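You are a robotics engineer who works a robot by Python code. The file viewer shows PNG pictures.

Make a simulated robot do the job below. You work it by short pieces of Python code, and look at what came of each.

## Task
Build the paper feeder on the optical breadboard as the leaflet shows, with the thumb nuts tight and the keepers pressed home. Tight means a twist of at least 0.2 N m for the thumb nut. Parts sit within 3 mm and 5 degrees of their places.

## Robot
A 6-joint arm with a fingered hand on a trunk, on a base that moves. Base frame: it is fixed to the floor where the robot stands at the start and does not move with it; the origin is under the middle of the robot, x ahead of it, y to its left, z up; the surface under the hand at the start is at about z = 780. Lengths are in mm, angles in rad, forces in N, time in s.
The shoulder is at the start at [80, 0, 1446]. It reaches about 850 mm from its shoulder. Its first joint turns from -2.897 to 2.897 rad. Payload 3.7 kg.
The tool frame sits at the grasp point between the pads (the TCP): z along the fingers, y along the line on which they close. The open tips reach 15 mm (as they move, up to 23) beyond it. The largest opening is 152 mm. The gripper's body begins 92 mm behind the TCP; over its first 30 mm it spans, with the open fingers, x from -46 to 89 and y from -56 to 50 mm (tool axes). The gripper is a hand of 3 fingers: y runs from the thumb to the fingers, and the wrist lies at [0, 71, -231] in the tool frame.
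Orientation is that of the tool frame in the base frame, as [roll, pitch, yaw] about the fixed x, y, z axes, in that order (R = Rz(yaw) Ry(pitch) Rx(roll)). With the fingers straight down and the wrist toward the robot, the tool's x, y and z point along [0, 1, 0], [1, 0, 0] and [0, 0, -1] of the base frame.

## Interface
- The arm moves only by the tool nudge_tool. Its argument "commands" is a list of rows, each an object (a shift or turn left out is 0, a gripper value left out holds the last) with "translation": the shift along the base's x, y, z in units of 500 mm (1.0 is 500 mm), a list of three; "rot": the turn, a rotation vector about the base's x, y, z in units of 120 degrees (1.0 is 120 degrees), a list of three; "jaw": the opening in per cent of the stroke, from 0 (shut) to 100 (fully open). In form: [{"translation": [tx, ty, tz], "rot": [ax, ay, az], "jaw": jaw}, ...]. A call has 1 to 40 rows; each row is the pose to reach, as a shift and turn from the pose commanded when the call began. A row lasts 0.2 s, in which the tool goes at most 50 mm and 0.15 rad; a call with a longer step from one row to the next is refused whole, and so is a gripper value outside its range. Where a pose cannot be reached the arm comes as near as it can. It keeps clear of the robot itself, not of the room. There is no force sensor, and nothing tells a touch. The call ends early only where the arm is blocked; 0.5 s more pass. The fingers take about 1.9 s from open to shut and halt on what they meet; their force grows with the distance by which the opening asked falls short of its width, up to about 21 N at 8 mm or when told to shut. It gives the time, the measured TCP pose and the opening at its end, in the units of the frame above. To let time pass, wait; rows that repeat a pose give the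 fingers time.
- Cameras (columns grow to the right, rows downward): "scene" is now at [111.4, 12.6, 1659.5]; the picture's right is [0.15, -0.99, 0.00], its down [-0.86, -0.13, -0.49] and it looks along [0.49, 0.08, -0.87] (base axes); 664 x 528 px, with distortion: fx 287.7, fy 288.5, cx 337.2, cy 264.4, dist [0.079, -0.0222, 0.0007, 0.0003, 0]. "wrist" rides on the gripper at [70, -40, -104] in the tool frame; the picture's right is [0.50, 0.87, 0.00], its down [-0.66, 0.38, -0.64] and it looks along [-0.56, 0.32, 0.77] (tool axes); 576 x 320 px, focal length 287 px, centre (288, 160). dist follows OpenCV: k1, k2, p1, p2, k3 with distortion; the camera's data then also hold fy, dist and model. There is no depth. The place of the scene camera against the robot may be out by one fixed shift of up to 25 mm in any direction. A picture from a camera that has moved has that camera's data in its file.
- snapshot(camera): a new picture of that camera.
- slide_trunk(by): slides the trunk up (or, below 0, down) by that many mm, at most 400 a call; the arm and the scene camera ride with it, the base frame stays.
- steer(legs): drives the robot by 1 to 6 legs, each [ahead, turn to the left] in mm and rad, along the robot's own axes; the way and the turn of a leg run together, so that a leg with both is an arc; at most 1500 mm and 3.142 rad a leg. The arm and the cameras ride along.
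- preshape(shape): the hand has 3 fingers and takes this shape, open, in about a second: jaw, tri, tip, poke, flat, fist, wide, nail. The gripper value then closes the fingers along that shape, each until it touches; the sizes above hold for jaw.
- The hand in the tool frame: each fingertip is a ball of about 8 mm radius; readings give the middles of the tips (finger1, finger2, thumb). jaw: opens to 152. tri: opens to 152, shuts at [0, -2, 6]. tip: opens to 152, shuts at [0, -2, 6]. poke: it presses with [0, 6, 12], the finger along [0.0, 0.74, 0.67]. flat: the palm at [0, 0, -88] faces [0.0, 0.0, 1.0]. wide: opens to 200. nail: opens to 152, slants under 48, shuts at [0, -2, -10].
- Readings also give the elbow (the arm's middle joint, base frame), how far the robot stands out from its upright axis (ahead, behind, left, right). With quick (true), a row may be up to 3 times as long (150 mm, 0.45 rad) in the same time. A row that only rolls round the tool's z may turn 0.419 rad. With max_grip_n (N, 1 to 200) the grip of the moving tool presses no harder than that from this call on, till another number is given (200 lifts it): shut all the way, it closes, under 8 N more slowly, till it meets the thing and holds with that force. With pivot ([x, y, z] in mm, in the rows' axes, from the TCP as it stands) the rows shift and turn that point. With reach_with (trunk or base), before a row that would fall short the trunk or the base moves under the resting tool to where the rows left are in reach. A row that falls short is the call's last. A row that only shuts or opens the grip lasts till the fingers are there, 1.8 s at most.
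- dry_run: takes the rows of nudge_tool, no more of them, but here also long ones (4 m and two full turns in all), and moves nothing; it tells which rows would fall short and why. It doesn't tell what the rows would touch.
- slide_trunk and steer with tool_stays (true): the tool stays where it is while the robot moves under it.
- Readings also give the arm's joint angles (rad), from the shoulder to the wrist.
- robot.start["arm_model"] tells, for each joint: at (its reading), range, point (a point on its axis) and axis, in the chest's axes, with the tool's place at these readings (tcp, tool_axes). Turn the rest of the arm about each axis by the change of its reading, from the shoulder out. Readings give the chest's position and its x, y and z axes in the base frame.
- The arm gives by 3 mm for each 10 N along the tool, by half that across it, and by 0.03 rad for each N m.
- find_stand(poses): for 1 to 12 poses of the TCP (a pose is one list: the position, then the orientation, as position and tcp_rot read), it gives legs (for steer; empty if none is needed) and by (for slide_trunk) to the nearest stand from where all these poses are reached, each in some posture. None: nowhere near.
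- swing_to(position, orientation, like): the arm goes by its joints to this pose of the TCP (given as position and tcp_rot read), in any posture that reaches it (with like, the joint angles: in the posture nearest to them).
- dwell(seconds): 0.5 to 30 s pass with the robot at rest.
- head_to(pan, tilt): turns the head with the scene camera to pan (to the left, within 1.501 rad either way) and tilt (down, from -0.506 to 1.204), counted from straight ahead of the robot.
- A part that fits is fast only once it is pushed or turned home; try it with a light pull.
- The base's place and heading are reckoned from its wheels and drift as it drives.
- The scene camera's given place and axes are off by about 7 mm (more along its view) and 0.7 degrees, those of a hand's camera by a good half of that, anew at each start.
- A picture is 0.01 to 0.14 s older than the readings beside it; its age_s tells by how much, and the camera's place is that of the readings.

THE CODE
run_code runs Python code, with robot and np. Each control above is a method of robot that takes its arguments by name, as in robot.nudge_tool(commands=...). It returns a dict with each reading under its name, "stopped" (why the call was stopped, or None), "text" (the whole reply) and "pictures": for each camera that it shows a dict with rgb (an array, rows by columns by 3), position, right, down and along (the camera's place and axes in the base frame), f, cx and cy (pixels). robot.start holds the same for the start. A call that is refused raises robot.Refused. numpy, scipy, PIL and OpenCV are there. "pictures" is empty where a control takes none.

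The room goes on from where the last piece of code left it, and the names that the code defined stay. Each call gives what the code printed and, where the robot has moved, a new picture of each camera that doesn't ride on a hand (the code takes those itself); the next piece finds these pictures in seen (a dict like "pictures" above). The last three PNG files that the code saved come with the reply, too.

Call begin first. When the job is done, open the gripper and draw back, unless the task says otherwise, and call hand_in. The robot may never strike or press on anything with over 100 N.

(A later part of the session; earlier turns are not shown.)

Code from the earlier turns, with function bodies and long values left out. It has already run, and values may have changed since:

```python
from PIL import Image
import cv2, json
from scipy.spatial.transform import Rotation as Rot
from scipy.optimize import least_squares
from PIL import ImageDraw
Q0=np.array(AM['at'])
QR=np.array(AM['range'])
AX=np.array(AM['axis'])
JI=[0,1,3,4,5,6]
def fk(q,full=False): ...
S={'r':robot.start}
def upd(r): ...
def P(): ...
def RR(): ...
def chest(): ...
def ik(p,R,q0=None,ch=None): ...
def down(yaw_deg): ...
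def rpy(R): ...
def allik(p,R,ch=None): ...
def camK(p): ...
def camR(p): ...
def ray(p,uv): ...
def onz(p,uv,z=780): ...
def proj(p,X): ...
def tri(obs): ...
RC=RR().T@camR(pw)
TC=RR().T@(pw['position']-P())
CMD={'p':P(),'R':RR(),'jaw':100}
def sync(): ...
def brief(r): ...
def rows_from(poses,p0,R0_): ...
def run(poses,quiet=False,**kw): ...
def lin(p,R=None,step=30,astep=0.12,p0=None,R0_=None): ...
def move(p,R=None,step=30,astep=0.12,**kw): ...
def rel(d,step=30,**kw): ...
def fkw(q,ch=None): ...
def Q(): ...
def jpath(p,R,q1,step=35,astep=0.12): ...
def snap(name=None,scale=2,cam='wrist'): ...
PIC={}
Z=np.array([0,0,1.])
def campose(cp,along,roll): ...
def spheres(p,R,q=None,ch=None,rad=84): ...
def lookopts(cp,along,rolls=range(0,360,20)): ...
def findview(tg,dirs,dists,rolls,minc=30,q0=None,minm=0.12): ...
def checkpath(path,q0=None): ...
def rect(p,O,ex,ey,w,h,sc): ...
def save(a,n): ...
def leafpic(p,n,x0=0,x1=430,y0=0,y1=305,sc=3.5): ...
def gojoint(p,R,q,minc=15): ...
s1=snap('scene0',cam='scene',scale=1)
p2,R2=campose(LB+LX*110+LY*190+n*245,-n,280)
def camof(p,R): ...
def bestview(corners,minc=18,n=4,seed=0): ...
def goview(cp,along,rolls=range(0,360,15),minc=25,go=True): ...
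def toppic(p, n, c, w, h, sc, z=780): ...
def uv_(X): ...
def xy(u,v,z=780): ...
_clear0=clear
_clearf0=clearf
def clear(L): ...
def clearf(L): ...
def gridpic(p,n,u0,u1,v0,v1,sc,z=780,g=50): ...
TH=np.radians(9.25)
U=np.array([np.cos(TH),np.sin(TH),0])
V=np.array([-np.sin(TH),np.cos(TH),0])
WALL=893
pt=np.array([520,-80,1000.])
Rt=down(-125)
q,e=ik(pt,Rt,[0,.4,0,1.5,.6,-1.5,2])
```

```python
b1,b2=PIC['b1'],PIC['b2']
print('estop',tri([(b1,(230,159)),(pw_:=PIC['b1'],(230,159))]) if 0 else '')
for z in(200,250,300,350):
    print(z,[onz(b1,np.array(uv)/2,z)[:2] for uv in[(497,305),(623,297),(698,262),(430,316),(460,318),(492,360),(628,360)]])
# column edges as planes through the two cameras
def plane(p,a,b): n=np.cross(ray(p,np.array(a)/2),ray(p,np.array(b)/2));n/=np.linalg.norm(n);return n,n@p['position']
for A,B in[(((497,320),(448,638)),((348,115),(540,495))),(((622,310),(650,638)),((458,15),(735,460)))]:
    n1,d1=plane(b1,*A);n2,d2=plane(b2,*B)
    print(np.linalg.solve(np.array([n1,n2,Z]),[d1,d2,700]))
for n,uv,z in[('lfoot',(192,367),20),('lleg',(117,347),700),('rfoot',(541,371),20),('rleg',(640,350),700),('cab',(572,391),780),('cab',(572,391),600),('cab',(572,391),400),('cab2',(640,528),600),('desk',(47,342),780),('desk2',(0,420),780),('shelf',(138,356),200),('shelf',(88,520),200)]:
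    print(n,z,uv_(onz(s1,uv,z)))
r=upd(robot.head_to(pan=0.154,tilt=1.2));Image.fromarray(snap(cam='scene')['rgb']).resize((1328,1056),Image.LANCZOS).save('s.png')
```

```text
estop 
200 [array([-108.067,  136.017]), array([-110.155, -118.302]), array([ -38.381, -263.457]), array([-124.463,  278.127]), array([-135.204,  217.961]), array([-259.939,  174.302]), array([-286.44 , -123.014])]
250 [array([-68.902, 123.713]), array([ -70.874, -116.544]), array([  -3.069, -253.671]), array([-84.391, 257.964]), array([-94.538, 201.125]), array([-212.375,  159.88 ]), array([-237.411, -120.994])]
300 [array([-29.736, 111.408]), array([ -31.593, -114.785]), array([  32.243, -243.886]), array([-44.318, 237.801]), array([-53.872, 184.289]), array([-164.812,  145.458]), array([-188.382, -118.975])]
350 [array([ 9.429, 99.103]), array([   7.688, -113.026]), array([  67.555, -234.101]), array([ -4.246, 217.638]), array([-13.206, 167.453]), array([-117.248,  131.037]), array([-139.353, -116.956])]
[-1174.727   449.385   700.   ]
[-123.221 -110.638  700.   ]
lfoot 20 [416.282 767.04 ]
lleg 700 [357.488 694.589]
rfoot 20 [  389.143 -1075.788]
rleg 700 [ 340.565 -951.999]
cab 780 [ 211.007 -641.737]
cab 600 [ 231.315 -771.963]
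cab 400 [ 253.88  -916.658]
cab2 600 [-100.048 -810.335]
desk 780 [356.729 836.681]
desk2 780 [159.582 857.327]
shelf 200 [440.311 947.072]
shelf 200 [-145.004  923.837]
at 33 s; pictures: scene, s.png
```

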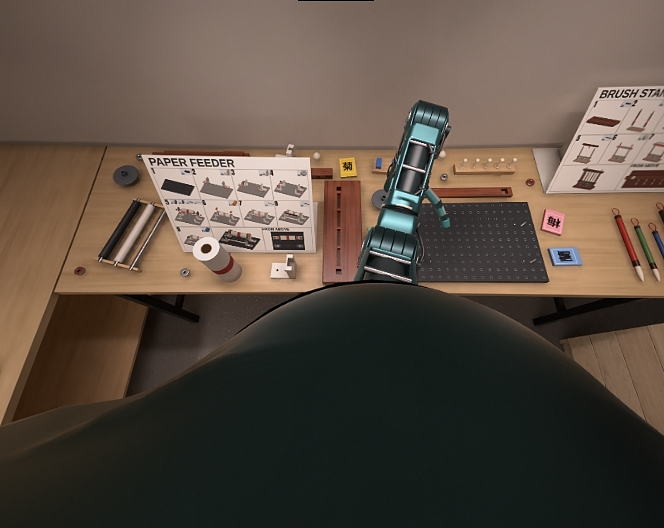

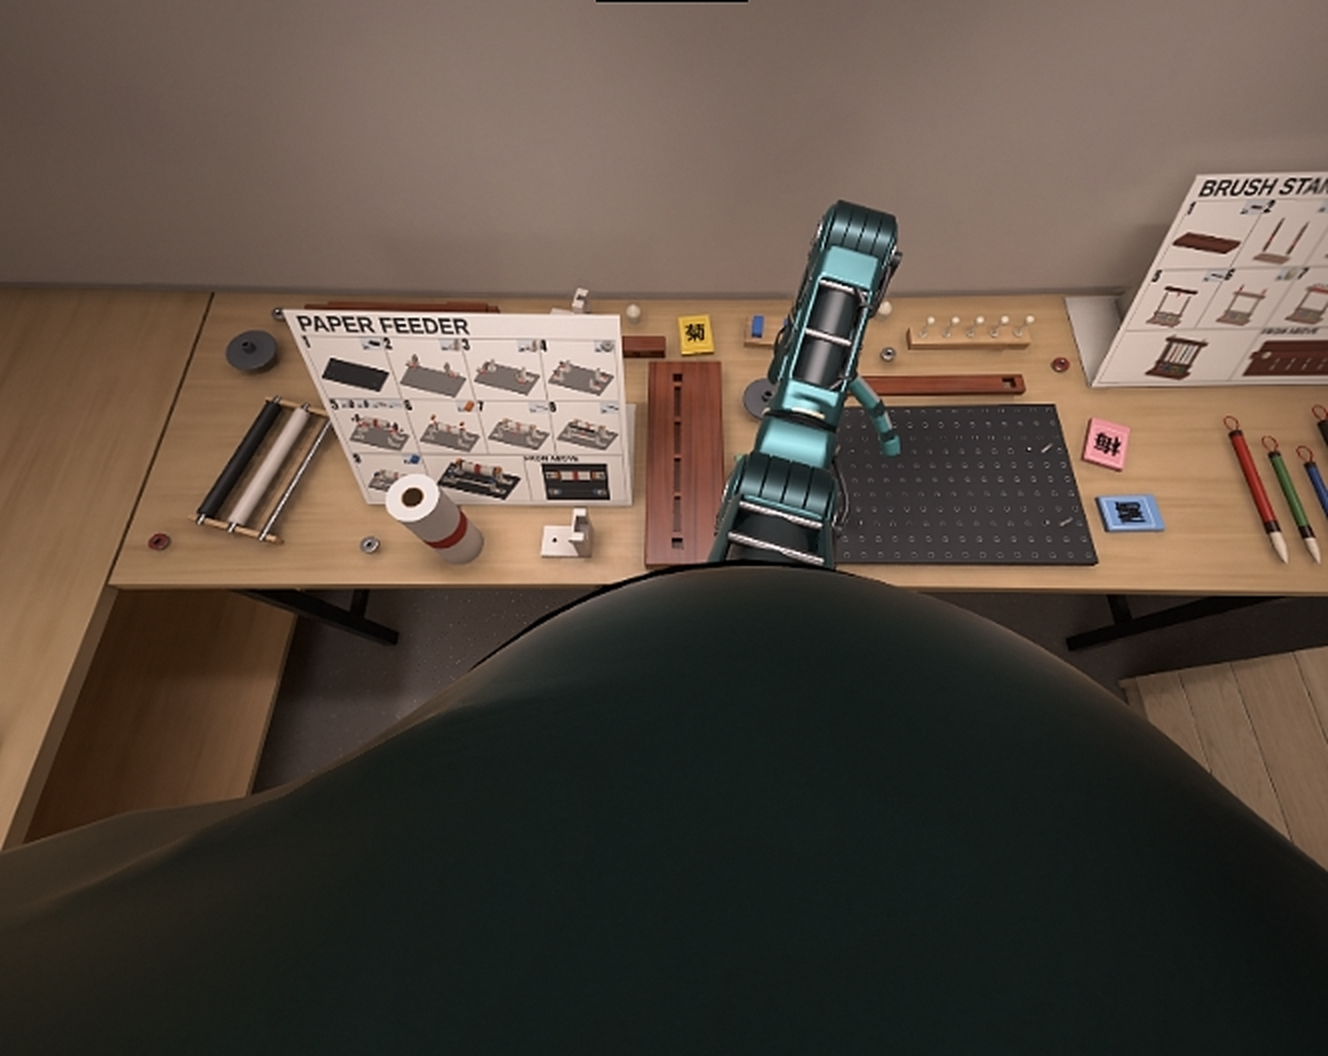

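```python
upd(robot.head_to(pan=0.0,tilt=1.0))
# zero configuration
_p,_R,_pts=fk(np.zeros(7),True);print(_p,_R,_pts)
WT=_R.T@(_pts[4]-_p);print(WT)
def _axes(q):
    R=np.eye(3);o=[]
    for i in JI:
        a=AX[i]/np.linalg.norm(AX[i]);o.append(R@a);R=R@Rot.from_rotvec(a*(q[i]-Q0[i])).as_matrix()
    return o
print(_axes(np.zeros(7)))
```

```text
[ 173.984    0.047 -825.026] [[-0.     0.766  0.643]
 [ 1.    -0.     0.   ]
 [ 0.     0.643 -0.766]] [array([79.9,  0. , 98.3]), array([79.9,  0. ,  0.1]), array([ 114.961,    0.038, -341.227]), array([  79.915,    0.003, -425.016]), array([  79.895,    0.027, -602.94 ]), array([  79.883,    0.032, -672.925])]
[   0.001   70.723 -230.593]
[array([ 0.,  0., -1.]), array([-0., -1.,  0.]), array([-0., -1., -0.]), array([ 0.,  0., -1.]), array([ 0., -1., -0.]), array([ 0.,  0., -1.])]
at 34 s; pictures: scene
```

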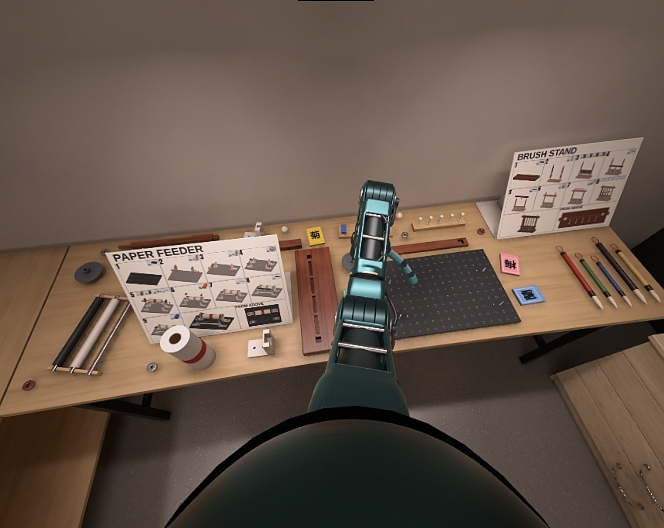

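```python
RZ0=_R.copy();SH=np.array([79.9,0,0.1]);EU=np.array([35.06,-341.3]);EF=np.array([-35.06,-261.7]);LU=np.linalg.norm(EU);LF=np.linalg.norm(EF)
def Rz(a): c,s=np.cos(a),np.sin(a);return np.array([[c,-s,0],[s,c,0],[0,0,1.]])
def Ry(a): c,s=np.cos(a),np.sin(a);return np.array([[c,0,s],[0,1.,0],[-s,0,c]])
def wrap(a): return (a+np.pi)%(2*np.pi)-np.pi
def aik(p,R,ch=None,lim=True):
    c,C=ch if ch is not None else chest()
    pl=C.T@(np.array(p,float)-c);Rl=C.T@R;w=pl+Rl@WT-SH
    q0=-np.arctan2(w[1],w[0]);r=np.hypot(w[0],w[1]);D=np.hypot(r,w[2])
    ce=(D*D-LU*LU-LF*LF)/(2*LU*LF)
    if abs(ce)>1: return []
    e=np.arccos(ce);aU=np.arctan2(EU[0],-EU[1]);aF=np.arctan2(EF[0],-EF[1])
    q3=e+aU-aF;q1=np.arctan2(r,-w[2])-np.arctan2(LF*np.sin(e),LU+LF*np.cos(e))-aU
    M=(Rz(-q0)@Ry(-(q1+q3))).T@Rl@RZ0.T   # = Rz(-q4)Ry(-q5)Rz(-q6)
    out=[]
    for sg in(1,-1):
        b=sg*np.arccos(np.clip(M[2,2],-1,1));a=np.arctan2(sg*M[1,2],sg*M[0,2]);g=np.arctan2(sg*M[2,1],-sg*M[2,0])
        q=np.array([q0,q1,0,q3,-a,-b,-g])
        if not lim or margin(q)>=0: out.append(q)
    return out
def margin(q): return np.min(np.minimum(q-QR[:,0],QR[:,1]-q)[JI])
def mkch(x,y,h,cz): return np.array([x,y,cz],float),Rz(h)
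print(aik(P(),RR()),Q())
for dz in(680,640,600,560,500,440):
  print('chest above tcp',dz)
  for x in range(300,781,60):
    s=''
    for yaw in range(0,181,5):
        b=[q for q in aik([x,0,0],down(yaw),mkch(0,0,0,dz)) if margin(q)>.03]
        s+='#' if any(q[5]<0 for q in b) else('+' if b else '.')
    print(x,s)
```

```text
[array([ 0.128,  0.633,  0.   ,  1.199,  0.116, -1.889,  2.454])] [ 0.131  0.635  0.     1.196  0.115 -1.887  2.45 ]
chest above tcp 680
300 ####################################.
360 ####################################.
420 ....################################.
480 ..................##################.
540 .............................#######.
600 .....................................
660 .....................................
720 .....................................
780 .....................................
chest above tcp 640
300 ...........#########################.
360 .........###########################.
420 ###################################..
480 ...........########################..
540 .....................###############.
600 .....................................
660 .....................................
720 .....................................
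780 .....................................
chest above tcp 600
300 ...............#####################.
360 ..............#####################..
420 ............#######################..
480 ###################################..
540 ................###################..
600 ..........................#########..
660 .....................................
720 .....................................
780 .....................................
chest above tcp 560
300 .................##################..
360 ................###################..
420 ...............####################..
480 ............#######################..
540 ..........#########################..
600 .....................##############..
660 ...................................#.
720 .....................................
780 .....................................
chest above tcp 500
300 ....................###############..
360 ....................###############..
420 ...................################..
480 .................##################..
540 ..............#####################..
600 ...............####################..
660 .........................##########..
720 .....................................
780 .....................................
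chest above tcp 440
300 ........................##########...
360 .......................############..
420 ......................#############..
480 ....................###############..
540 ..................#################..
600 ..........#########################..
660 .....................##############..
720 .....................................
780 .....................................
at 34 s; pictures: none, as the robot has not moved
```

```python
def ik(p,R,q0=None,ch=None):
    if q0 is None:q0=Q()
    b=aik(p,R,ch)
    if not b:
        b=aik(p,R,ch,lim=False)
        if not b: return np.array(q0,float),999.
        q=min(b,key=lambda q:np.abs(q-q0).max());return q,10-100*margin(q)
    return min(b,key=lambda q:np.abs(q-q0).max()),0.
def dn(h): return down(h+np.degrees(TH))   # heading in table frame
def BP(): return np.array(S['r']['robot x, y, heading'])
def trunk(cz):
    r=upd(robot.slide_trunk(by=float(cz-S['r']['chest position'][2])));sync();brief(r)
def drive(u,v,h=0,back=False,**kw):
    x,y,a=BP();t=xy(u,v)[:2]-[x,y];d=np.linalg.norm(t);legs=[]
    if d>3:
        b=np.arctan2(t[1],t[0])+(np.pi if back else 0)
        legs+=[[0,float(wrap(b-a))],[float(-d if back else d),0]];a=b
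    if h is not None: legs.append([0,float(wrap(np.radians(h)+TH-a))])
    r=upd(robot.steer(legs=legs,**kw));sync()
    print('legs',np.round(legs,2).tolist(),'base uv',uv_(BP()),'h',round(np.degrees(BP()[2]-TH),1),r['stopped'] or '');return r
pt=np.array([450,0,1060.]);Rt=down(-140);q,e=ik(pt,Rt);print(q,e)
gojoint(pt,Rt,q)
trunk(1470)
r=drive(100,-350,0);print(r['text'])
```

```text
[ 0.139  0.24   0.     2.157  0.519 -1.846  2.591] 0.0
t35.4 pos [449.4, -2.1, 1059.2] rot [3.141, -0.005, -0.877] w 151.8 q [0.145, 0.236, 0.0, 2.155, 0.517, -1.84, 2.58] cz 1445.0  
t36.4 pos [449.1, -1.4, 1083.8] rot [3.138, -0.003, -0.875] w 151.8 q [0.145, 0.239, 0.0, 2.154, 0.517, -1.845, 2.583] cz 1470.6  
legs [[0.0, -1.12], [359.68, 0.0], [0.0, 1.29]] base uv [ 100.458 -353.039] h 2.4 
time_s: 44.9
position: [597.4, -241.7, 1083.0]
tcp_rot: [3.14, -0.004, -0.664]
width: 151.8
shape: jaw
fingertips: [[72.3, 42.0, 5.2], [-72.9, 41.4, 5.9], [-0.5, -84.2, 6.7]]
joint angles: [0.147, 0.239, 0.0, 2.152, 0.524, -1.847, 2.576]
elbow: [348.2, -304.7, 1145.0]
trunk travel left (down, up): [-830.0, 10.0]
robot x, y, heading: [155.9, -332.3, 0.203]
stands out: [554.0, 268.0, 304.0, 304.0]
chest position: [155.7, -330.1, 1470.6]
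chest axes: [[0.9795, 0.2013, 0.0], [-0.2013, 0.9795, 0.0002], [0.0001, -0.0002, 1.0]]
head pan, tilt: [0.002, 1.002]
at 45 s; pictures: scene
```

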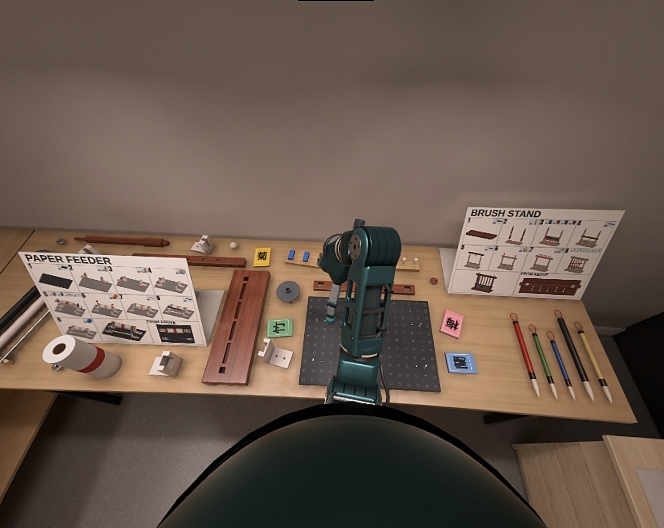

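```python
def goto(p,R,minc=15,quiet=False):
    q,e=ik(p,R)
    if e>0: print('no ik',e);return None
    path=jpath(p,R,q);c,e,_=checkpath(path)
    if min(c.values())<minc or e>12: print('NOT RUN',c,e);return None
    return run(path,quiet=quiet)
def tilt(R,axis,deg): a=np.array(axis,float);return Rot.from_rotvec(a/np.linalg.norm(a)*np.radians(deg)).as_matrix()@R
CAL=[]
L=[(520,-420,900,-140,0,0),(500,-330,880,-110,0,0),(540,-480,870,-160,0,0),(480,-470,870,-90,0,0),(500,-380,900,-120,20,0),(540,-400,920,-130,0,20),(520,-400,880,-150,-15,-15),(500,-400,870,-60,0,15)]
for u,v,z,h,a,b in L:
    R=tilt(tilt(dn(h),U,a),V,-b)
    if goto(xy(u,v,z),R): CAL.append(snap())
def sheet(ps,n,cols=3,sc=1):
    rows=(len(ps)+cols-1)//cols;h,w=ps[0].shape[:2];a=np.zeros((rows*h,cols*w,3),np.uint8)
    for i,p in enumerate(ps): a[i//cols*h:i//cols*h+h,i%cols*w:i%cols*w+w]=p
    Image.fromarray(a).resize((int(cols*w*sc),int(rows*h*sc)),Image.LANCZOS).save(n+'.png')
sheet([p['rgb'] for p in CAL],'c')
```

```text
t46.7 pos [580.6, -332.5, 900.0] rot [3.141, 0.0, -0.709] w 151.8 q [0.438, 0.026, 0.0, 1.684, 0.621, -1.388, 2.03] cz 1470.6  
t48.3 pos [544.8, -244.5, 879.7] rot [-3.141, 0.002, -0.188] w 151.8 q [0.204, -0.002, 0.0, 1.639, 0.684, -1.504, 1.758] cz 1470.6  
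t50.4 pos [609.6, -386.8, 870.1] rot [3.136, 0.004, -1.062] w 151.8 q [0.534, 0.106, 0.0, 1.473, 0.555, -1.14, 2.176] cz 1470.6  
t53.1 pos [548.9, -385.8, 871.1] rot [3.14, -0.001, 0.164] w 151.8 q [0.614, 0.176, 0.0, 1.382, 0.609, -1.916, 1.101] cz 1470.6  
t54.6 pos [554.6, -293.1, 901.1] rot [-2.835, 0.173, -0.332] w 151.8 q [0.579, 0.103, 0.0, 1.459, 1.009, -1.696, 1.684] cz 1470.6  
t56.5 pos [595.2, -307.0, 922.3] rot [-2.912, -0.262, -0.57] w 151.8 q [0.464, -0.115, 0.0, 1.806, 0.855, -1.248, 1.651] cz 1470.6  
t58.4 pos [575.7, -309.7, 880.5] rot [2.781, -0.085, -0.833] w 151.8 q [0.119, 0.124, 0.0, 1.522, 0.143, -1.328, 2.461] cz 1470.6  
t61.6 pos [556.1, -313.5, 870.9] rot [3.009, -0.228, 0.699] w 151.8 q [0.412, 0.045, 0.0, 1.555, 0.534, -1.906, 0.696] cz 1470.6
at 62 s; pictures: scene, c.png
```

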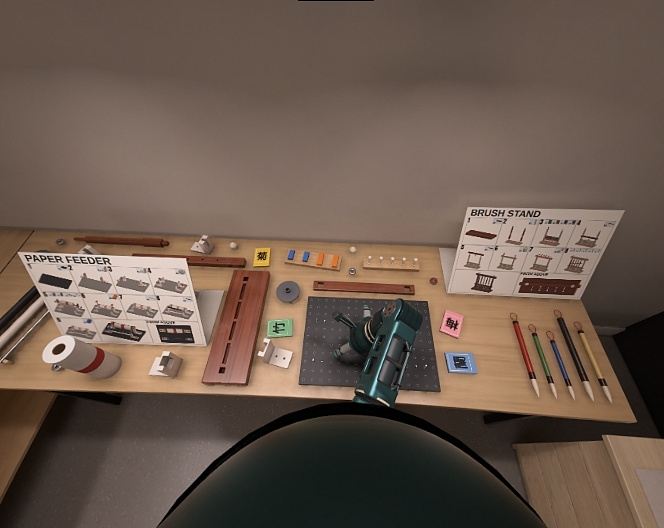

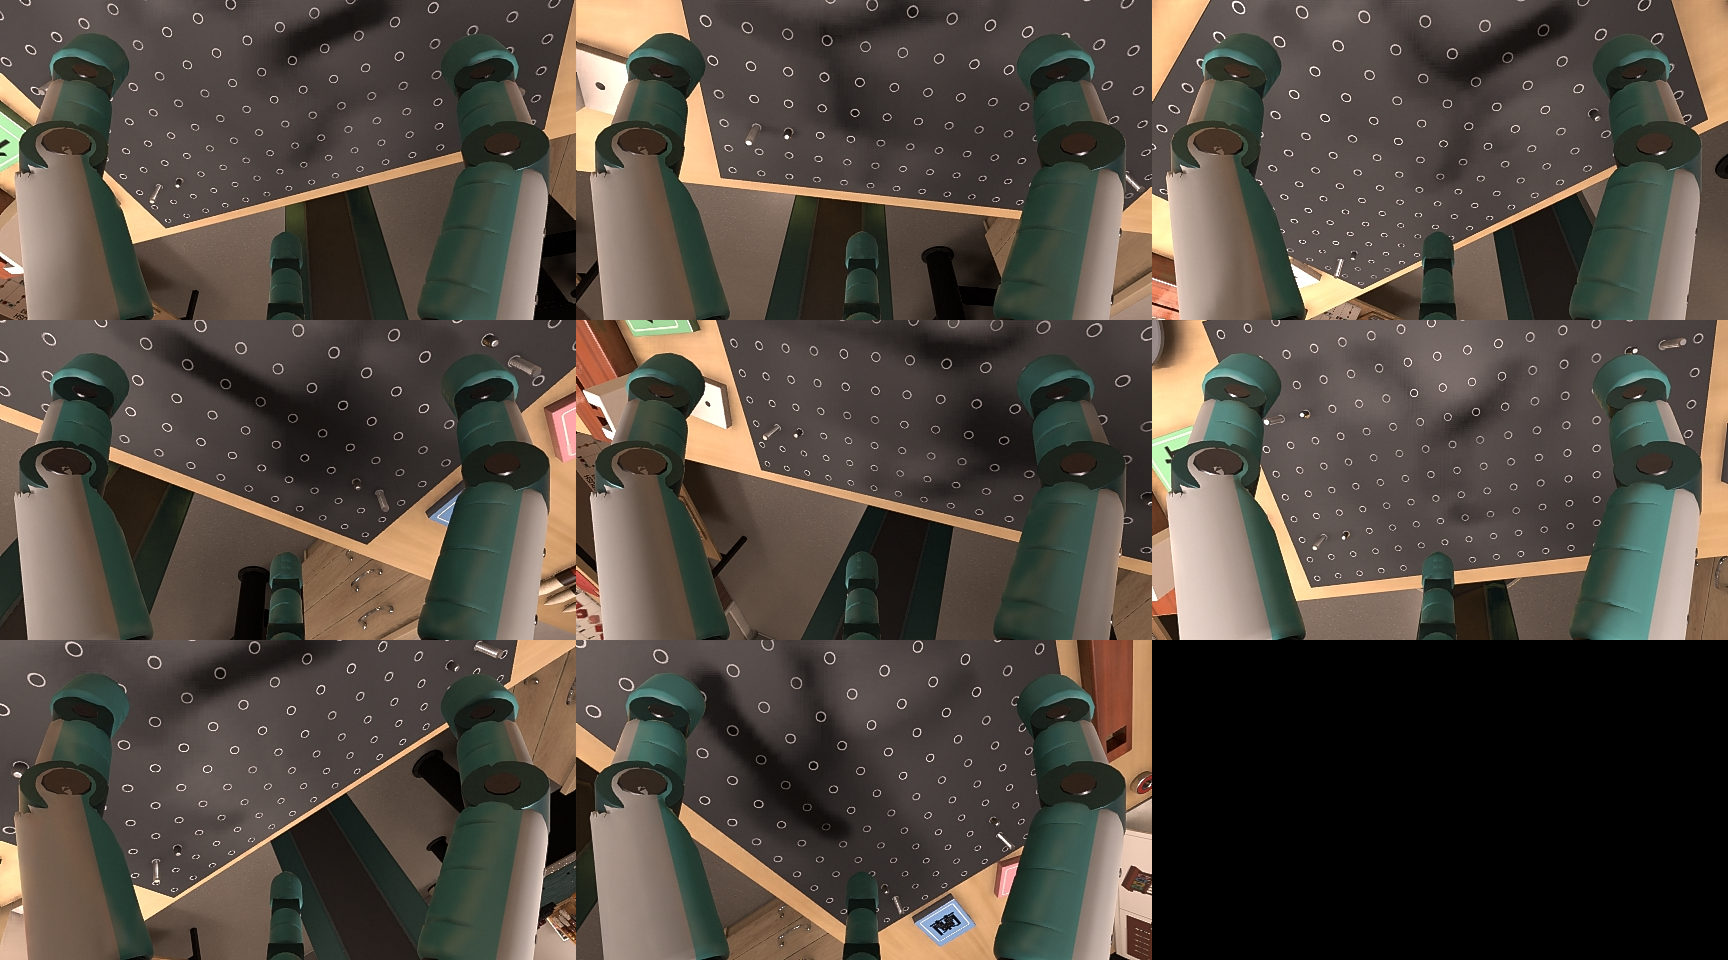

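```python
L=[(480,-400,900,0,0,10),(480,-450,880,80,0,0),(470,-480,890,120,0,0),(500,-420,870,150,0,0),(500,-470,910,120,-20,0),(480,-430,900,100,0,20),(480,-420,880,140,10,-15)]
for u,v,z,h,a,b in L:
    R=tilt(tilt(dn(h),U,a),V,-b)
    if goto(xy(u,v,z),R): CAL.append(snap())
sheet([p['rgb'] for p in CAL[8:]],'c')
gridpic(CAL[5],'m',350,700,-680,-200,3,793)
```

```text
no ik 33.049233319010256
t66.9 pos [544.3, -366.6, 880.3] rot [-3.14, -0.003, 3.124] w 151.8 q [0.145, 0.042, 0.0, 1.59, -0.7, -1.667, -1.555] cz 1470.6  
t68.4 pos [539.8, -397.2, 890.0] rot [3.139, 0.001, -2.456] w 151.8 q [0.314, -0.106, 0.0, 1.784, -0.504, -1.187, -2.295] cz 1470.6  
t69.9 pos [559.7, -333.6, 870.9] rot [3.139, -0.001, -1.935] w 151.8 q [0.18, -0.106, 0.0, 1.717, -0.298, -0.972, -2.669] cz 1470.6  
t71.4 pos [569.3, -382.4, 910.4] rot [-2.838, -0.171, -2.482] w 151.8 q [-0.009, -0.042, 0.0, 1.667, -0.972, -1.314, -2.004] cz 1470.6  
t73.0 pos [543.5, -346.9, 900.8] rot [-3.084, 0.348, -2.8] w 151.8 q [0.099, -0.262, 0.0, 1.895, -0.714, -1.203, -1.555] cz 1470.6  
t75.0 pos [540.7, -335.0, 878.6] rot [2.829, -0.04, -2.126] w 151.8 q [0.253, 0.044, 0.0, 1.625, -0.222, -1.346, -2.634] cz 1470.6
at 75 s; pictures: scene, c.png, m.png
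```

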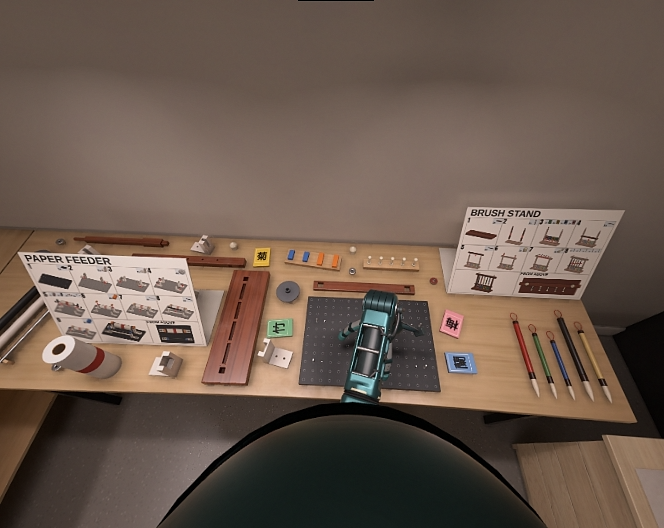

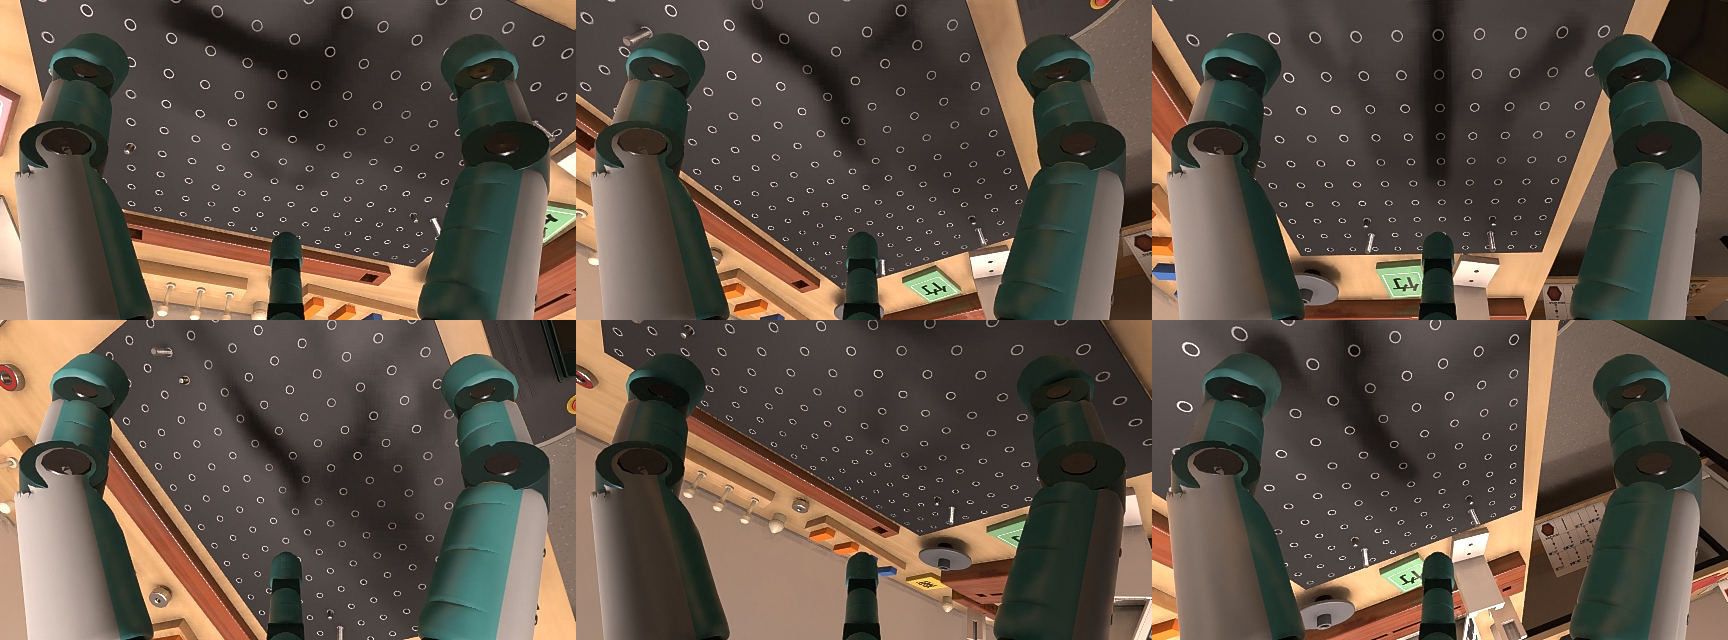

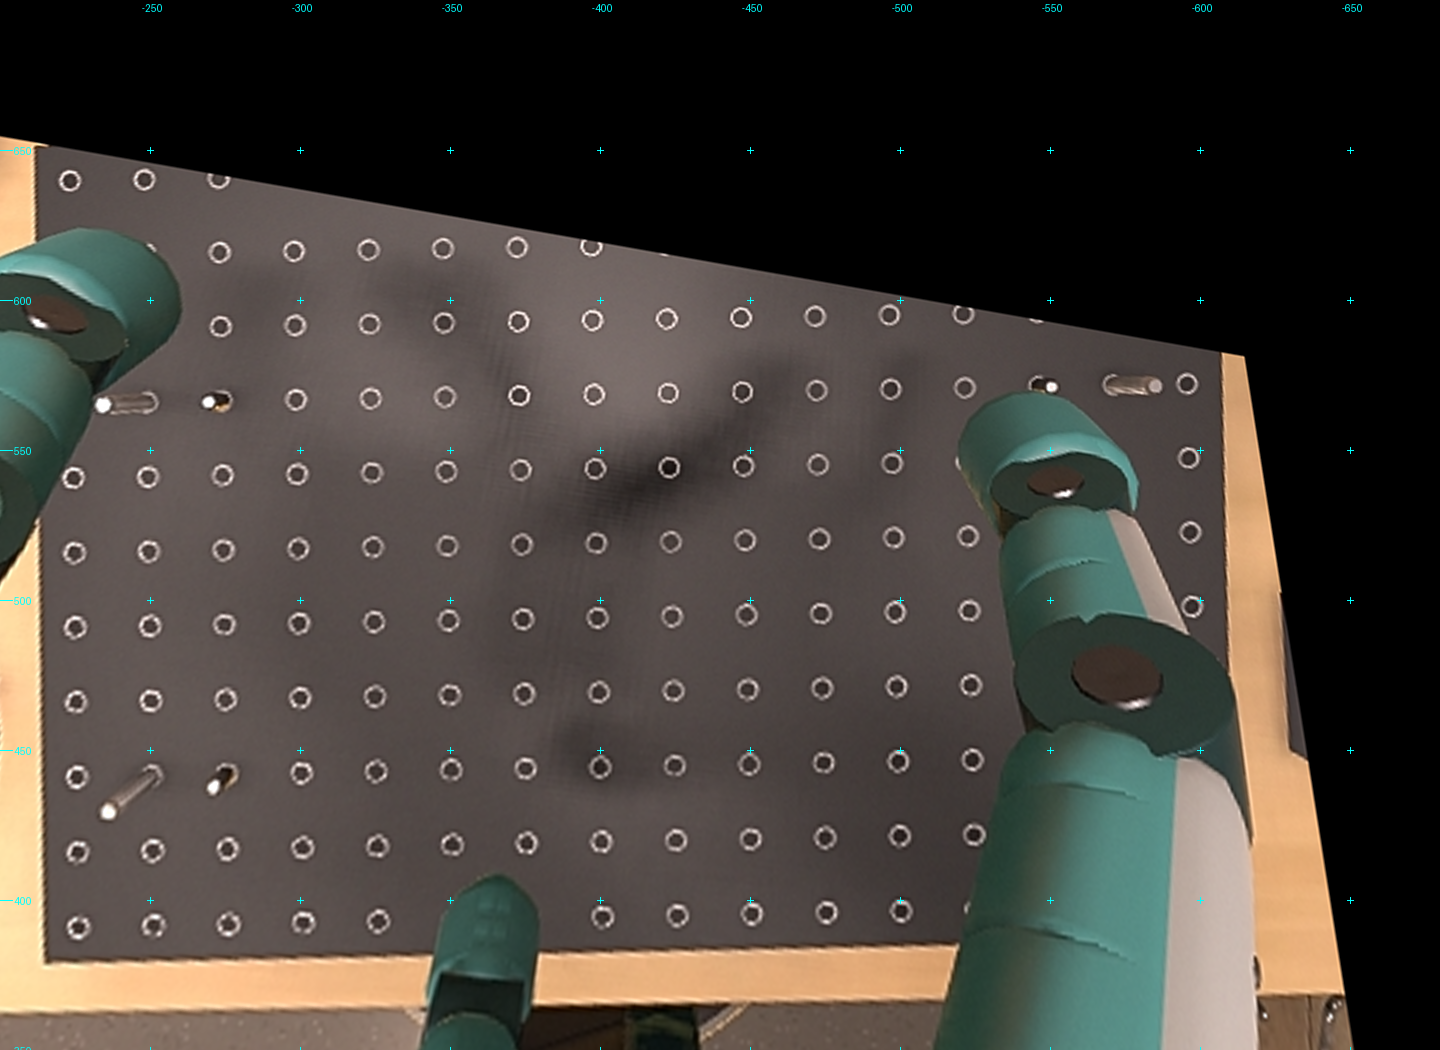

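```python
BD={'o':xy(391,-226,793),'a':TH+np.radians(1.1)}
def bax(a=None):
    a=BD['a'] if a is None else a
    return np.array([np.cos(a),np.sin(a),0]),np.array([np.sin(a),-np.cos(a),0])
def hole(i,j,z=0):
    e1,e2=bax();return BD['o']+e1*25*i+e2*25*j+Z*z
SC=4
yy,xx=np.mgrid[-24:25,-24:25]/SC;TPL=np.exp(-((np.hypot(xx,yy)-3.3)/0.7)**2).astype('f4')
def rings(p,srch=7,thr=.62):
    e1,e2=bax();O=hole(11,-1);a=rect(p,O,e2,-e1,425,300,SC)
    g=a.astype('f4').mean(2);m=cv2.matchTemplate(g,TPL,cv2.TM_CCOEFF_NORMED);m=np.pad(m,24);out=[]
    s=int(srch*SC)
    for i in range(11):
        for j in range(16):
            if i in(2,7) and j in(1,2,13,14): continue
            x=(j+1)*25*SC;y=(11-i)*25*SC;w=m[y-s:y+s+1,x-s:x+s+1];k=np.unravel_index(w.argmax(),w.shape)
            if w[k]<thr or min(k)==0 or max(k)==2*s: continue
            yy_,xx_=y-s+k[0],x-s+k[1]
            if g[yy_-20:yy_+21,xx_-20:xx_+21].min()==0: continue
            dx=(m[yy_,xx_-1]-m[yy_,xx_+1])/(2*(m[yy_,xx_-1]+m[yy_,xx_+1]-2*m[yy_,xx_]));dy=(m[yy_-1,xx_]-m[yy_+1,xx_])/(2*(m[yy_-1,xx_]+m[yy_+1,xx_]-2*m[yy_,xx_]))
            X=O+e2*(xx_+dx)/SC-e1*(yy_+dy)/SC
            out.append((i,j,*proj(p,X)[0]))
    return np.array(out).reshape(-1,4)
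DET=[rings(p) for p in CAL];print([len(d) for d in DET])
def pj(X,c,Rc,f,cx=288,cy=160):
    Xc=(X-c)@Rc;return np.c_[Xc[:,0]/Xc[:,2]*f+cx,Xc[:,1]/Xc[:,2]*f+cy]
RC0=Rot.from_matrix(RC).as_matrix();TC0=TC.copy()
def resid(x,split=False):
    tc=x[:3];rc=RC0@Rot.from_rotvec(x[3:6]).as_matrix();o=x[6:9];e1,e2=bax(x[9]);f=x[10];e1=e1+Z*x[11];e2=e2+Z*x[12];out=[];pr=[]
    for k,(p,d) in enumerate(zip(CAL,DET)):
        e=x[15+6*k:21+6*k]
        R=Rot.from_rotvec(e[3:]).as_matrix()@p['tR'];c=p['tp']+e[:3]+R@tc
        X=o+d[:,:1]*25*e1+d[:,1:2]*25*e2
        out.append((pj(X,c,R@rc,f,x[13],x[14])-d[:,2:]).ravel()/.25);pr.append(np.r_[e[:3]/.5,e[3:]/.002])
    if split: return out
    return np.concatenate(out+pr)
x0=np.r_[TC0,0,0,0,BD['o'],BD['a'],286.7,0,0,288,160,np.zeros(6*len(CAL))]
s=least_squares(resid,x0,loss='soft_l1',x_scale='jac')
print(s.x[:15],np.degrees(s.x[3:6]));print(s.x[15:].reshape(-1,6)*[1,1,1,1e3,1e3,1e3]);print([round(np.median(np.abs(o))*.25,2) for o in resid(s.x,True)])
print(np.sqrt(np.diag(np.linalg.inv(s.jac.T@s.jac)))[:15])
```

```text
[91, 70, 97, 43, 58, 115, 74, 0, 0, 0, 75, 0, 0, 22]
[  75.257  -42.261 -108.983    0.008   -0.002   -0.001  426.938 -162.469  797.8      0.18   286.634   -0.      -0.001  287.504  159.617] [ 0.466 -0.1   -0.059]
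[[-0.721  1.362  0.413  1.041  0.814  0.297]
 [-0.007  0.372  0.379 -1.187 -0.344 -1.087]
 [-0.228 -0.093 -0.072  0.055 -0.506  1.242]
 [ 0.153  0.021 -0.172  0.07  -0.248 -0.658]
 [-0.267 -0.641 -0.202  0.006 -0.288  0.736]
 [ 0.364 -0.029 -0.314  0.088 -0.13   0.228]
 [ 0.484 -0.292 -0.458  0.205  0.215 -0.628]
 [ 0.     0.     0.     0.    -0.     0.   ]
 [-0.    -0.    -0.    -0.    -0.     0.   ]
 [ 0.     0.    -0.    -0.     0.    -0.   ]
 [ 1.136  0.877 -0.028  0.381  1.183 -0.694]
 [ 0.     0.    -0.     0.     0.     0.   ]
 [-0.     0.    -0.     0.    -0.    -0.   ]
 [-0.605 -1.135  0.859 -1.19  -0.853  0.652]]
numpy/_core/fromnumeric.py:3860: RuntimeWarning: Mean of empty slice.
  return _methods._mean(a, axis=axis, dtype=dtype,
numpy/_core/_methods.py:144: RuntimeWarning: invalid value encountered in scalar divide
  ret = ret.dtype.type(ret / rcount)
[np.float64(0.04), np.float64(0.03), np.float64(0.03), np.float64(0.03), np.float64(0.03), np.float64(0.04), np.float64(0.03), np.float64(nan), np.float64(nan), np.float64(nan), np.float64(0.03), np.float64(nan), np.float64(nan), np.float64(0.03)]
[0.553 0.525 1.265 0.002 0.002 0.002 0.686 0.573 1.24  0.003 0.349 0.001 0.001 0.094 0.304]
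at 75 s; pictures: none, as the robot has not moved
```

```python
FW,CXW,CYW=286.7,287.5,159.5
def camof(p,R):
    Rc=R@RC
    return {'position':p+R@TC,'right':Rc[:,0],'down':Rc[:,1],'along':Rc[:,2],'f':FW,'cx':CXW,'cy':CYW}
def fixcam(p): p.update(camof(p['tp'],p['tR']));return p
def apply(x):
    global TC,RC
    TC=x[:3].copy();RC=RC0@Rot.from_rotvec(x[3:6]).as_matrix();BD['o']=x[6:9].copy();BD['a']=x[9]
    for p in CAL: fixcam(p)
apply(s.x)
for it in range(2):
    DET=[rings(p,10) for p in CAL];print([len(d) for d in DET])
    free=np.r_[0:10,11,12,15:len(x0)]
    xb=s.x.copy() if it==0 else xf.copy();xb[10]=FW;xb[13]=CXW;xb[14]=CYW
    def rf(y): x=xb.copy();x[free]=y;return resid(x)
    s2=least_squares(rf,xb[free],loss='soft_l1',x_scale='jac');xf=xb.copy();xf[free]=s2.x;apply(xf)
print(xf[:15],np.degrees(xf[3:6]));print(xf[15:].reshape(-1,6)*[1,1,1,1e3,1e3,1e3]);print([round(np.median(np.abs(o))*.25,2) for o in resid(xf,True)])
print(np.sqrt(np.diag(np.linalg.inv(s2.jac.T@s2.jac)))[:12])
```

```text
[91, 70, 107, 52, 58, 115, 74, 83, 109, 124, 92, 114, 102, 83]
[91, 70, 107, 51, 60, 115, 74, 83, 110, 124, 93, 114, 102, 84]
[  75.566  -42.274 -109.765    0.008   -0.001   -0.001  427.165 -162.82   798.557    0.18   286.7     -0.      -0.     287.5    159.5  ] [ 0.487 -0.074 -0.041]
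[[-0.674  1.326  0.503  1.095  0.763  0.298]
 [-0.084  0.201  0.415 -1.292 -0.201 -0.998]
 [-0.082 -0.102  0.04   0.226 -0.671  1.193]
 [ 0.082 -0.252 -0.047 -0.315  0.171 -0.572]
 [-0.355 -0.519 -0.02   0.051 -0.238  0.728]
 [ 0.654 -0.034 -0.264  0.069  0.082  0.456]
 [ 0.393 -0.54  -0.373  0.192  0.001 -0.68 ]
 [-0.36   0.446  0.074 -0.224 -0.013 -0.2  ]
 [ 0.483  0.112  0.26   1.343  0.028  1.501]
 [ 0.256 -0.156 -0.775 -0.33   0.645 -0.871]
 [ 1.562  0.863  0.059 -0.069  0.77  -0.573]
 [-0.075 -0.269 -0.062  1.322 -0.641 -1.096]
 [-0.349  0.673 -0.935 -3.167  1.002  0.014]
 [-0.442 -1.165  0.988 -0.859 -2.352  0.555]]
[np.float64(0.04), np.float64(0.04), np.float64(0.03), np.float64(0.04), np.float64(0.03), np.float64(0.04), np.float64(0.03), np.float64(0.03), np.float64(0.04), np.float64(0.04), np.float64(0.03), np.float64(0.04), np.float64(0.04), np.float64(0.03)]
[0.271 0.283 0.878 0.001 0.001 0.002 0.453 0.347 0.879 0.002 0.001 0.001]
at 75 s; pictures: none, as the robot has not moved
```

```python
def jaw(pc,n=1,**kw):
    r=upd(robot.nudge_tool(commands=[{'jaw':float(pc)}]*n,**kw));CMD['jaw']=pc
    if r['stopped']: print(r['stopped'])
    return r
goto(xy(500,-400,920),dn(130))
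ims=[]
for sh in('jaw','tri','tip','nail'):
    upd(robot.preshape(shape=sh))
    for pc in(100,60,40,25,15,0):
        r=jaw(pc,2);print(sh,pc,r['width'],r['fingertips'])
        if pc in(40,15,0): ims.append(snap()['rgb'])
upd(robot.preshape(shape='jaw'))
sheet(ims,'c')
```

```text
t76.1 pos [555.7, -312.1, 919.4] rot [3.14, -0.001, -2.285] w 151.8 q [0.031, -0.077, 0.0, 1.873, -0.534, -1.344, -2.257] cz 1470.6  
jaw 100 151.8 [[72.3, 42.0, 5.2], [-72.9, 41.4, 5.9], [-0.5, -84.2, 6.7]]
jaw 60 91.8 [[47.6, 27.6, 6.1], [-47.0, 27.5, 6.1], [-0.1, -53.5, 6.5]]
jaw 40 60.7 [[33.1, 19.2, 7.1], [-33.0, 19.5, 5.8], [0.3, -38.0, 5.4]]
jaw 25 38.6 [[23.3, 13.5, 6.4], [-22.4, 12.7, 6.1], [0.1, -27.1, 6.4]]
jaw 15 22.1 [[18.2, 10.1, 6.6], [-17.7, 9.9, 6.2], [1.4, -19.7, 5.6]]
jaw 0 0.0 [[5.0, 3.2, 6.7], [-5.8, 2.8, 5.8], [0.1, -6.5, 5.9]]
tri 100 151.1 [[73.3, 42.2, 5.9], [-73.0, 41.8, 6.5], [0.5, -84.8, 5.7]]
tri 60 90.9 [[46.0, 27.5, 6.2], [-46.7, 27.4, 6.8], [-0.7, -54.4, 6.4]]
tri 40 59.6 [[33.7, 19.2, 5.7], [-33.6, 18.8, 6.5], [-1.1, -38.1, 6.9]]
tri 25 37.1 [[22.0, 13.2, 6.6], [-22.0, 12.4, 6.2], [0.1, -26.4, 6.3]]
tri 15 22.8 [[17.4, 10.3, 5.8], [-16.0, 9.6, 5.3], [0.7, -19.8, 5.8]]
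tri 0 0.2 [[6.5, 2.8, 6.2], [-5.3, 2.6, 5.9], [-0.3, -5.9, 6.0]]
tip 100 152.2 [[72.9, 42.3, 5.6], [-72.9, 42.1, 6.5], [-0.2, -85.1, 6.0]]
tip 60 90.8 [[45.5, 27.0, 5.5], [-46.1, 27.6, 5.4], [0.2, -54.1, 5.4]]
tip 40 62.1 [[32.5, 19.3, 6.2], [-32.7, 19.6, 6.3], [0.7, -39.3, 6.2]]
tip 25 36.7 [[23.1, 13.0, 6.3], [-22.1, 12.7, 6.3], [0.3, -26.8, 5.9]]
tip 15 23.8 [[17.1, 9.8, 6.0], [-17.0, 10.2, 6.0], [-0.1, -20.7, 6.3]]
tip 0 0.0 [[6.0, 2.8, 7.3], [-6.2, 3.4, 6.2], [0.3, -5.9, 5.9]]
nail 100 152.1 [[72.9, 41.7, 7.3], [-72.7, 42.6, 7.2], [1.0, -84.9, 6.3]]
nail 60 91.8 [[45.4, 26.5, 6.1], [-46.0, 27.4, 5.7], [-0.1, -54.5, 5.5]]
nail 40 59.8 [[33.3, 19.1, -1.0], [-33.3, 19.8, -0.3], [0.0, -37.6, -0.6]]
nail 25 37.5 [[22.7, 12.7, -9.9], [-23.2, 12.8, -9.9], [-0.5, -27.1, -10.1]]
nail 15 22.7 [[15.2, 7.9, -9.8], [-16.3, 9.3, -9.9], [0.3, -19.8, -10.3]]
nail 0 0.1 [[6.3, 2.8, -10.6], [-6.3, 2.9, -9.6], [-0.5, -7.7, -11.3]]
at 116 s; pictures: scene, c.png
```

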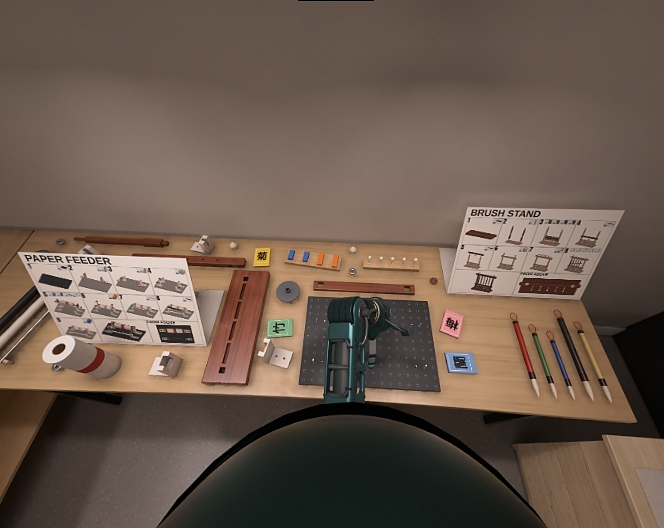

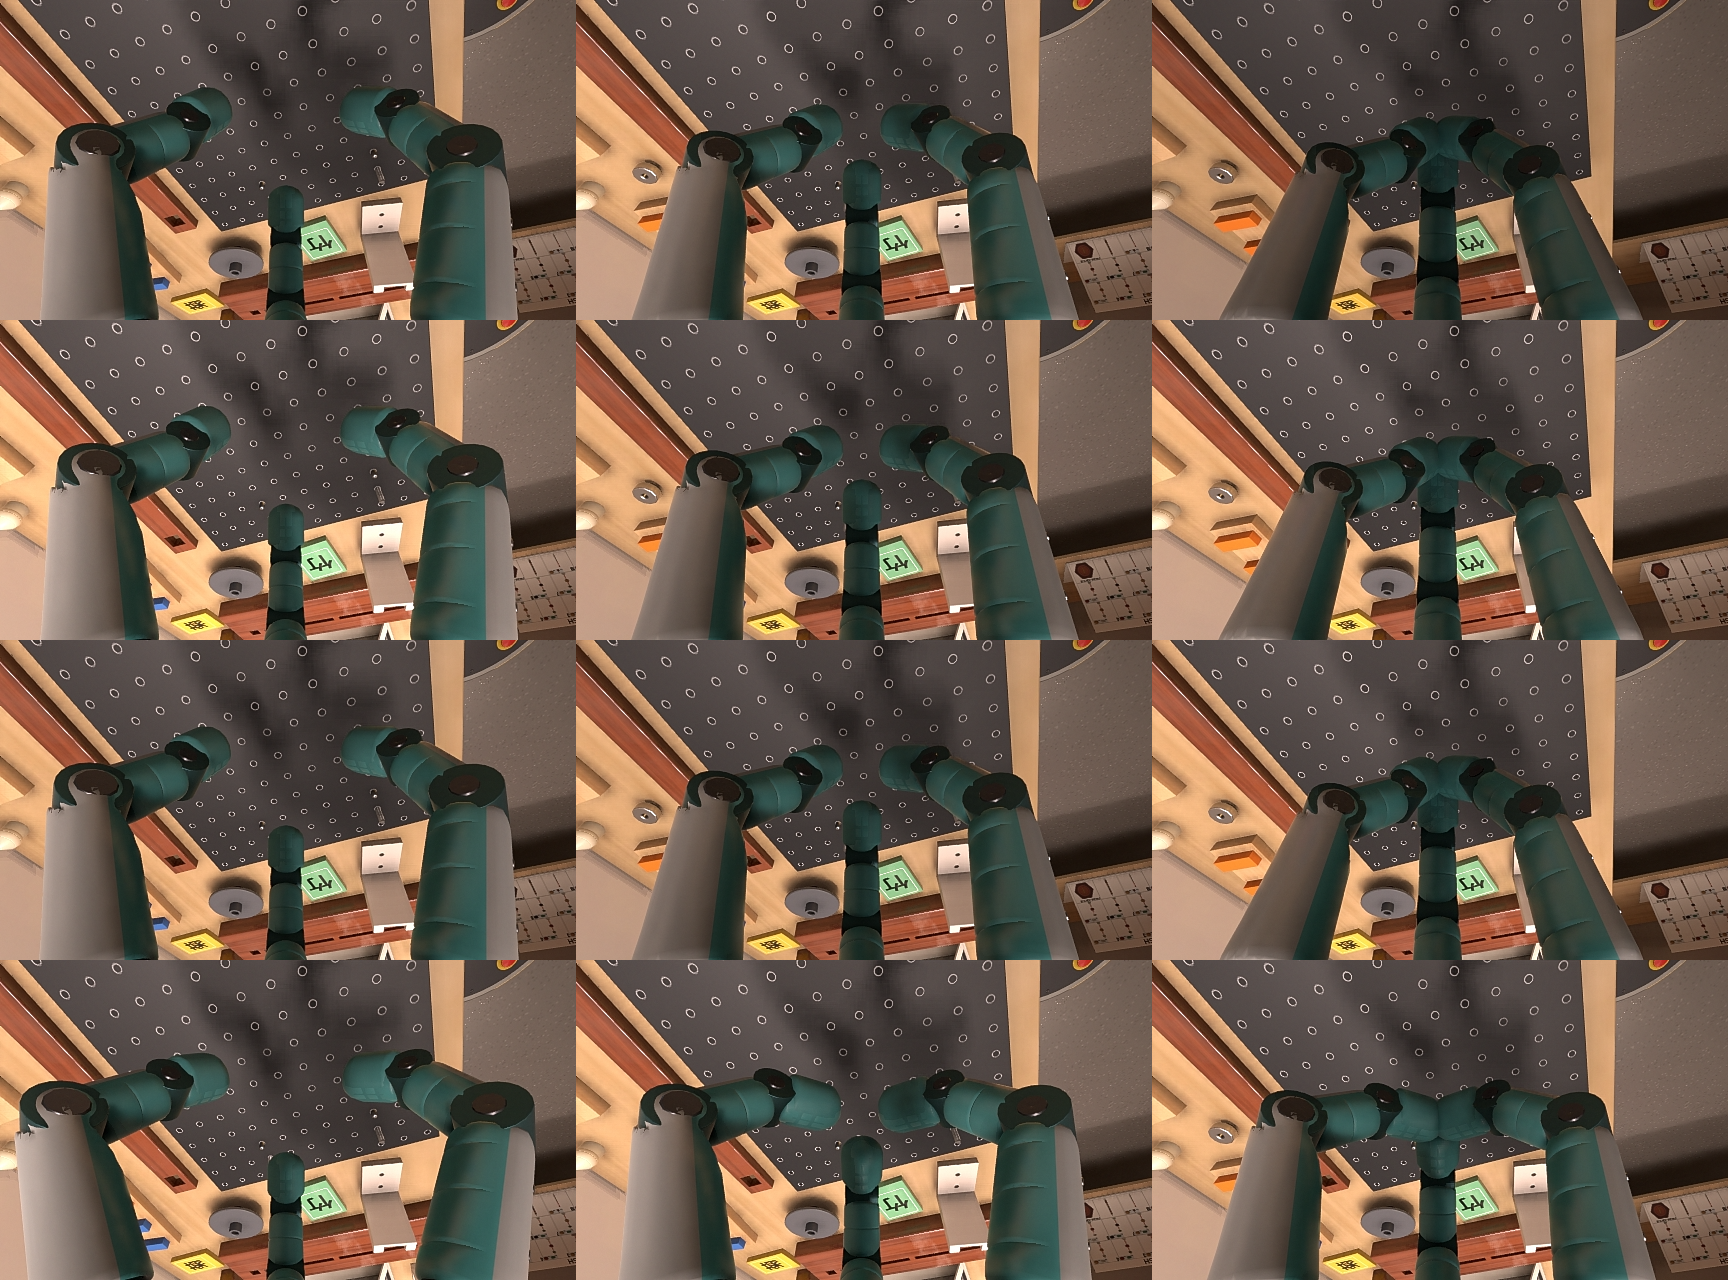

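```python
ct=camof(np.zeros(3),np.eye(3))
def onplane(p,uv,n,d): v=ray(p,uv);o=p['position'];return o+v*(d-o@n)/(v@n)
dd=np.array([.866,.5,0]);nn=np.array([.5,-.866,0])
for nm,a,b in[('100',(483,73),(502,144)),('40',(397,103),(459,147)),('15',(356,119),(416,151)),('0',(329,125),(386,163)),('nail15',(369,126),(464,146))]:
    A=onplane(ct,a,nn,8);B=onplane(ct,b,nn,10);print(nm,'distal r,z',round(A@dd),round(A[2]),'mid',round(B@dd),round(B[2]))
_snap0=snap
def snap(name=None,scale=2,cam='wrist'):
    p=_snap0(name,scale,cam)
    if cam=='wrist': fixcam(p)
    return p
TZ=BD['o'][2]-12.7
BV=[]
for u,v,z,h,a,b in[(450,-170,930,130,0,15),(450,-160,920,-150,0,0),(470,-130,920,-90,0,10)]:
    if goto(xy(u,v,z),tilt(tilt(dn(h),U,a),V,-b)): BV.append(snap('v%d'%len(BV),2.5))
```

```text
100 distal r,z 82 -18 mid 70 -52
40 distal r,z 54 -13 mid 61 -47
15 distal r,z 38 -11 mid 51 -43
0 distal r,z 27 -7 mid 42 -43
nail15 distal r,z 42 -19 mid 63 -48
t117.9 pos [472.2, -94.1, 933.6] rot [-2.969, 0.204, -2.267] w 149.9 q [-0.915, -0.04, 0.0, 1.801, -0.906, -1.745, -1.412] cz 1470.6  
no ik 12.184930781438688
t125.8 pos [485.6, -50.4, 922.1] rot [-3.139, -0.174, 0.159] w 149.9 q [-0.494, -0.024, 0.0, 1.808, 0.529, -1.292, 2.025] cz 1470.6
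at 126 s; pictures: scene, v0.png, v1.png
```

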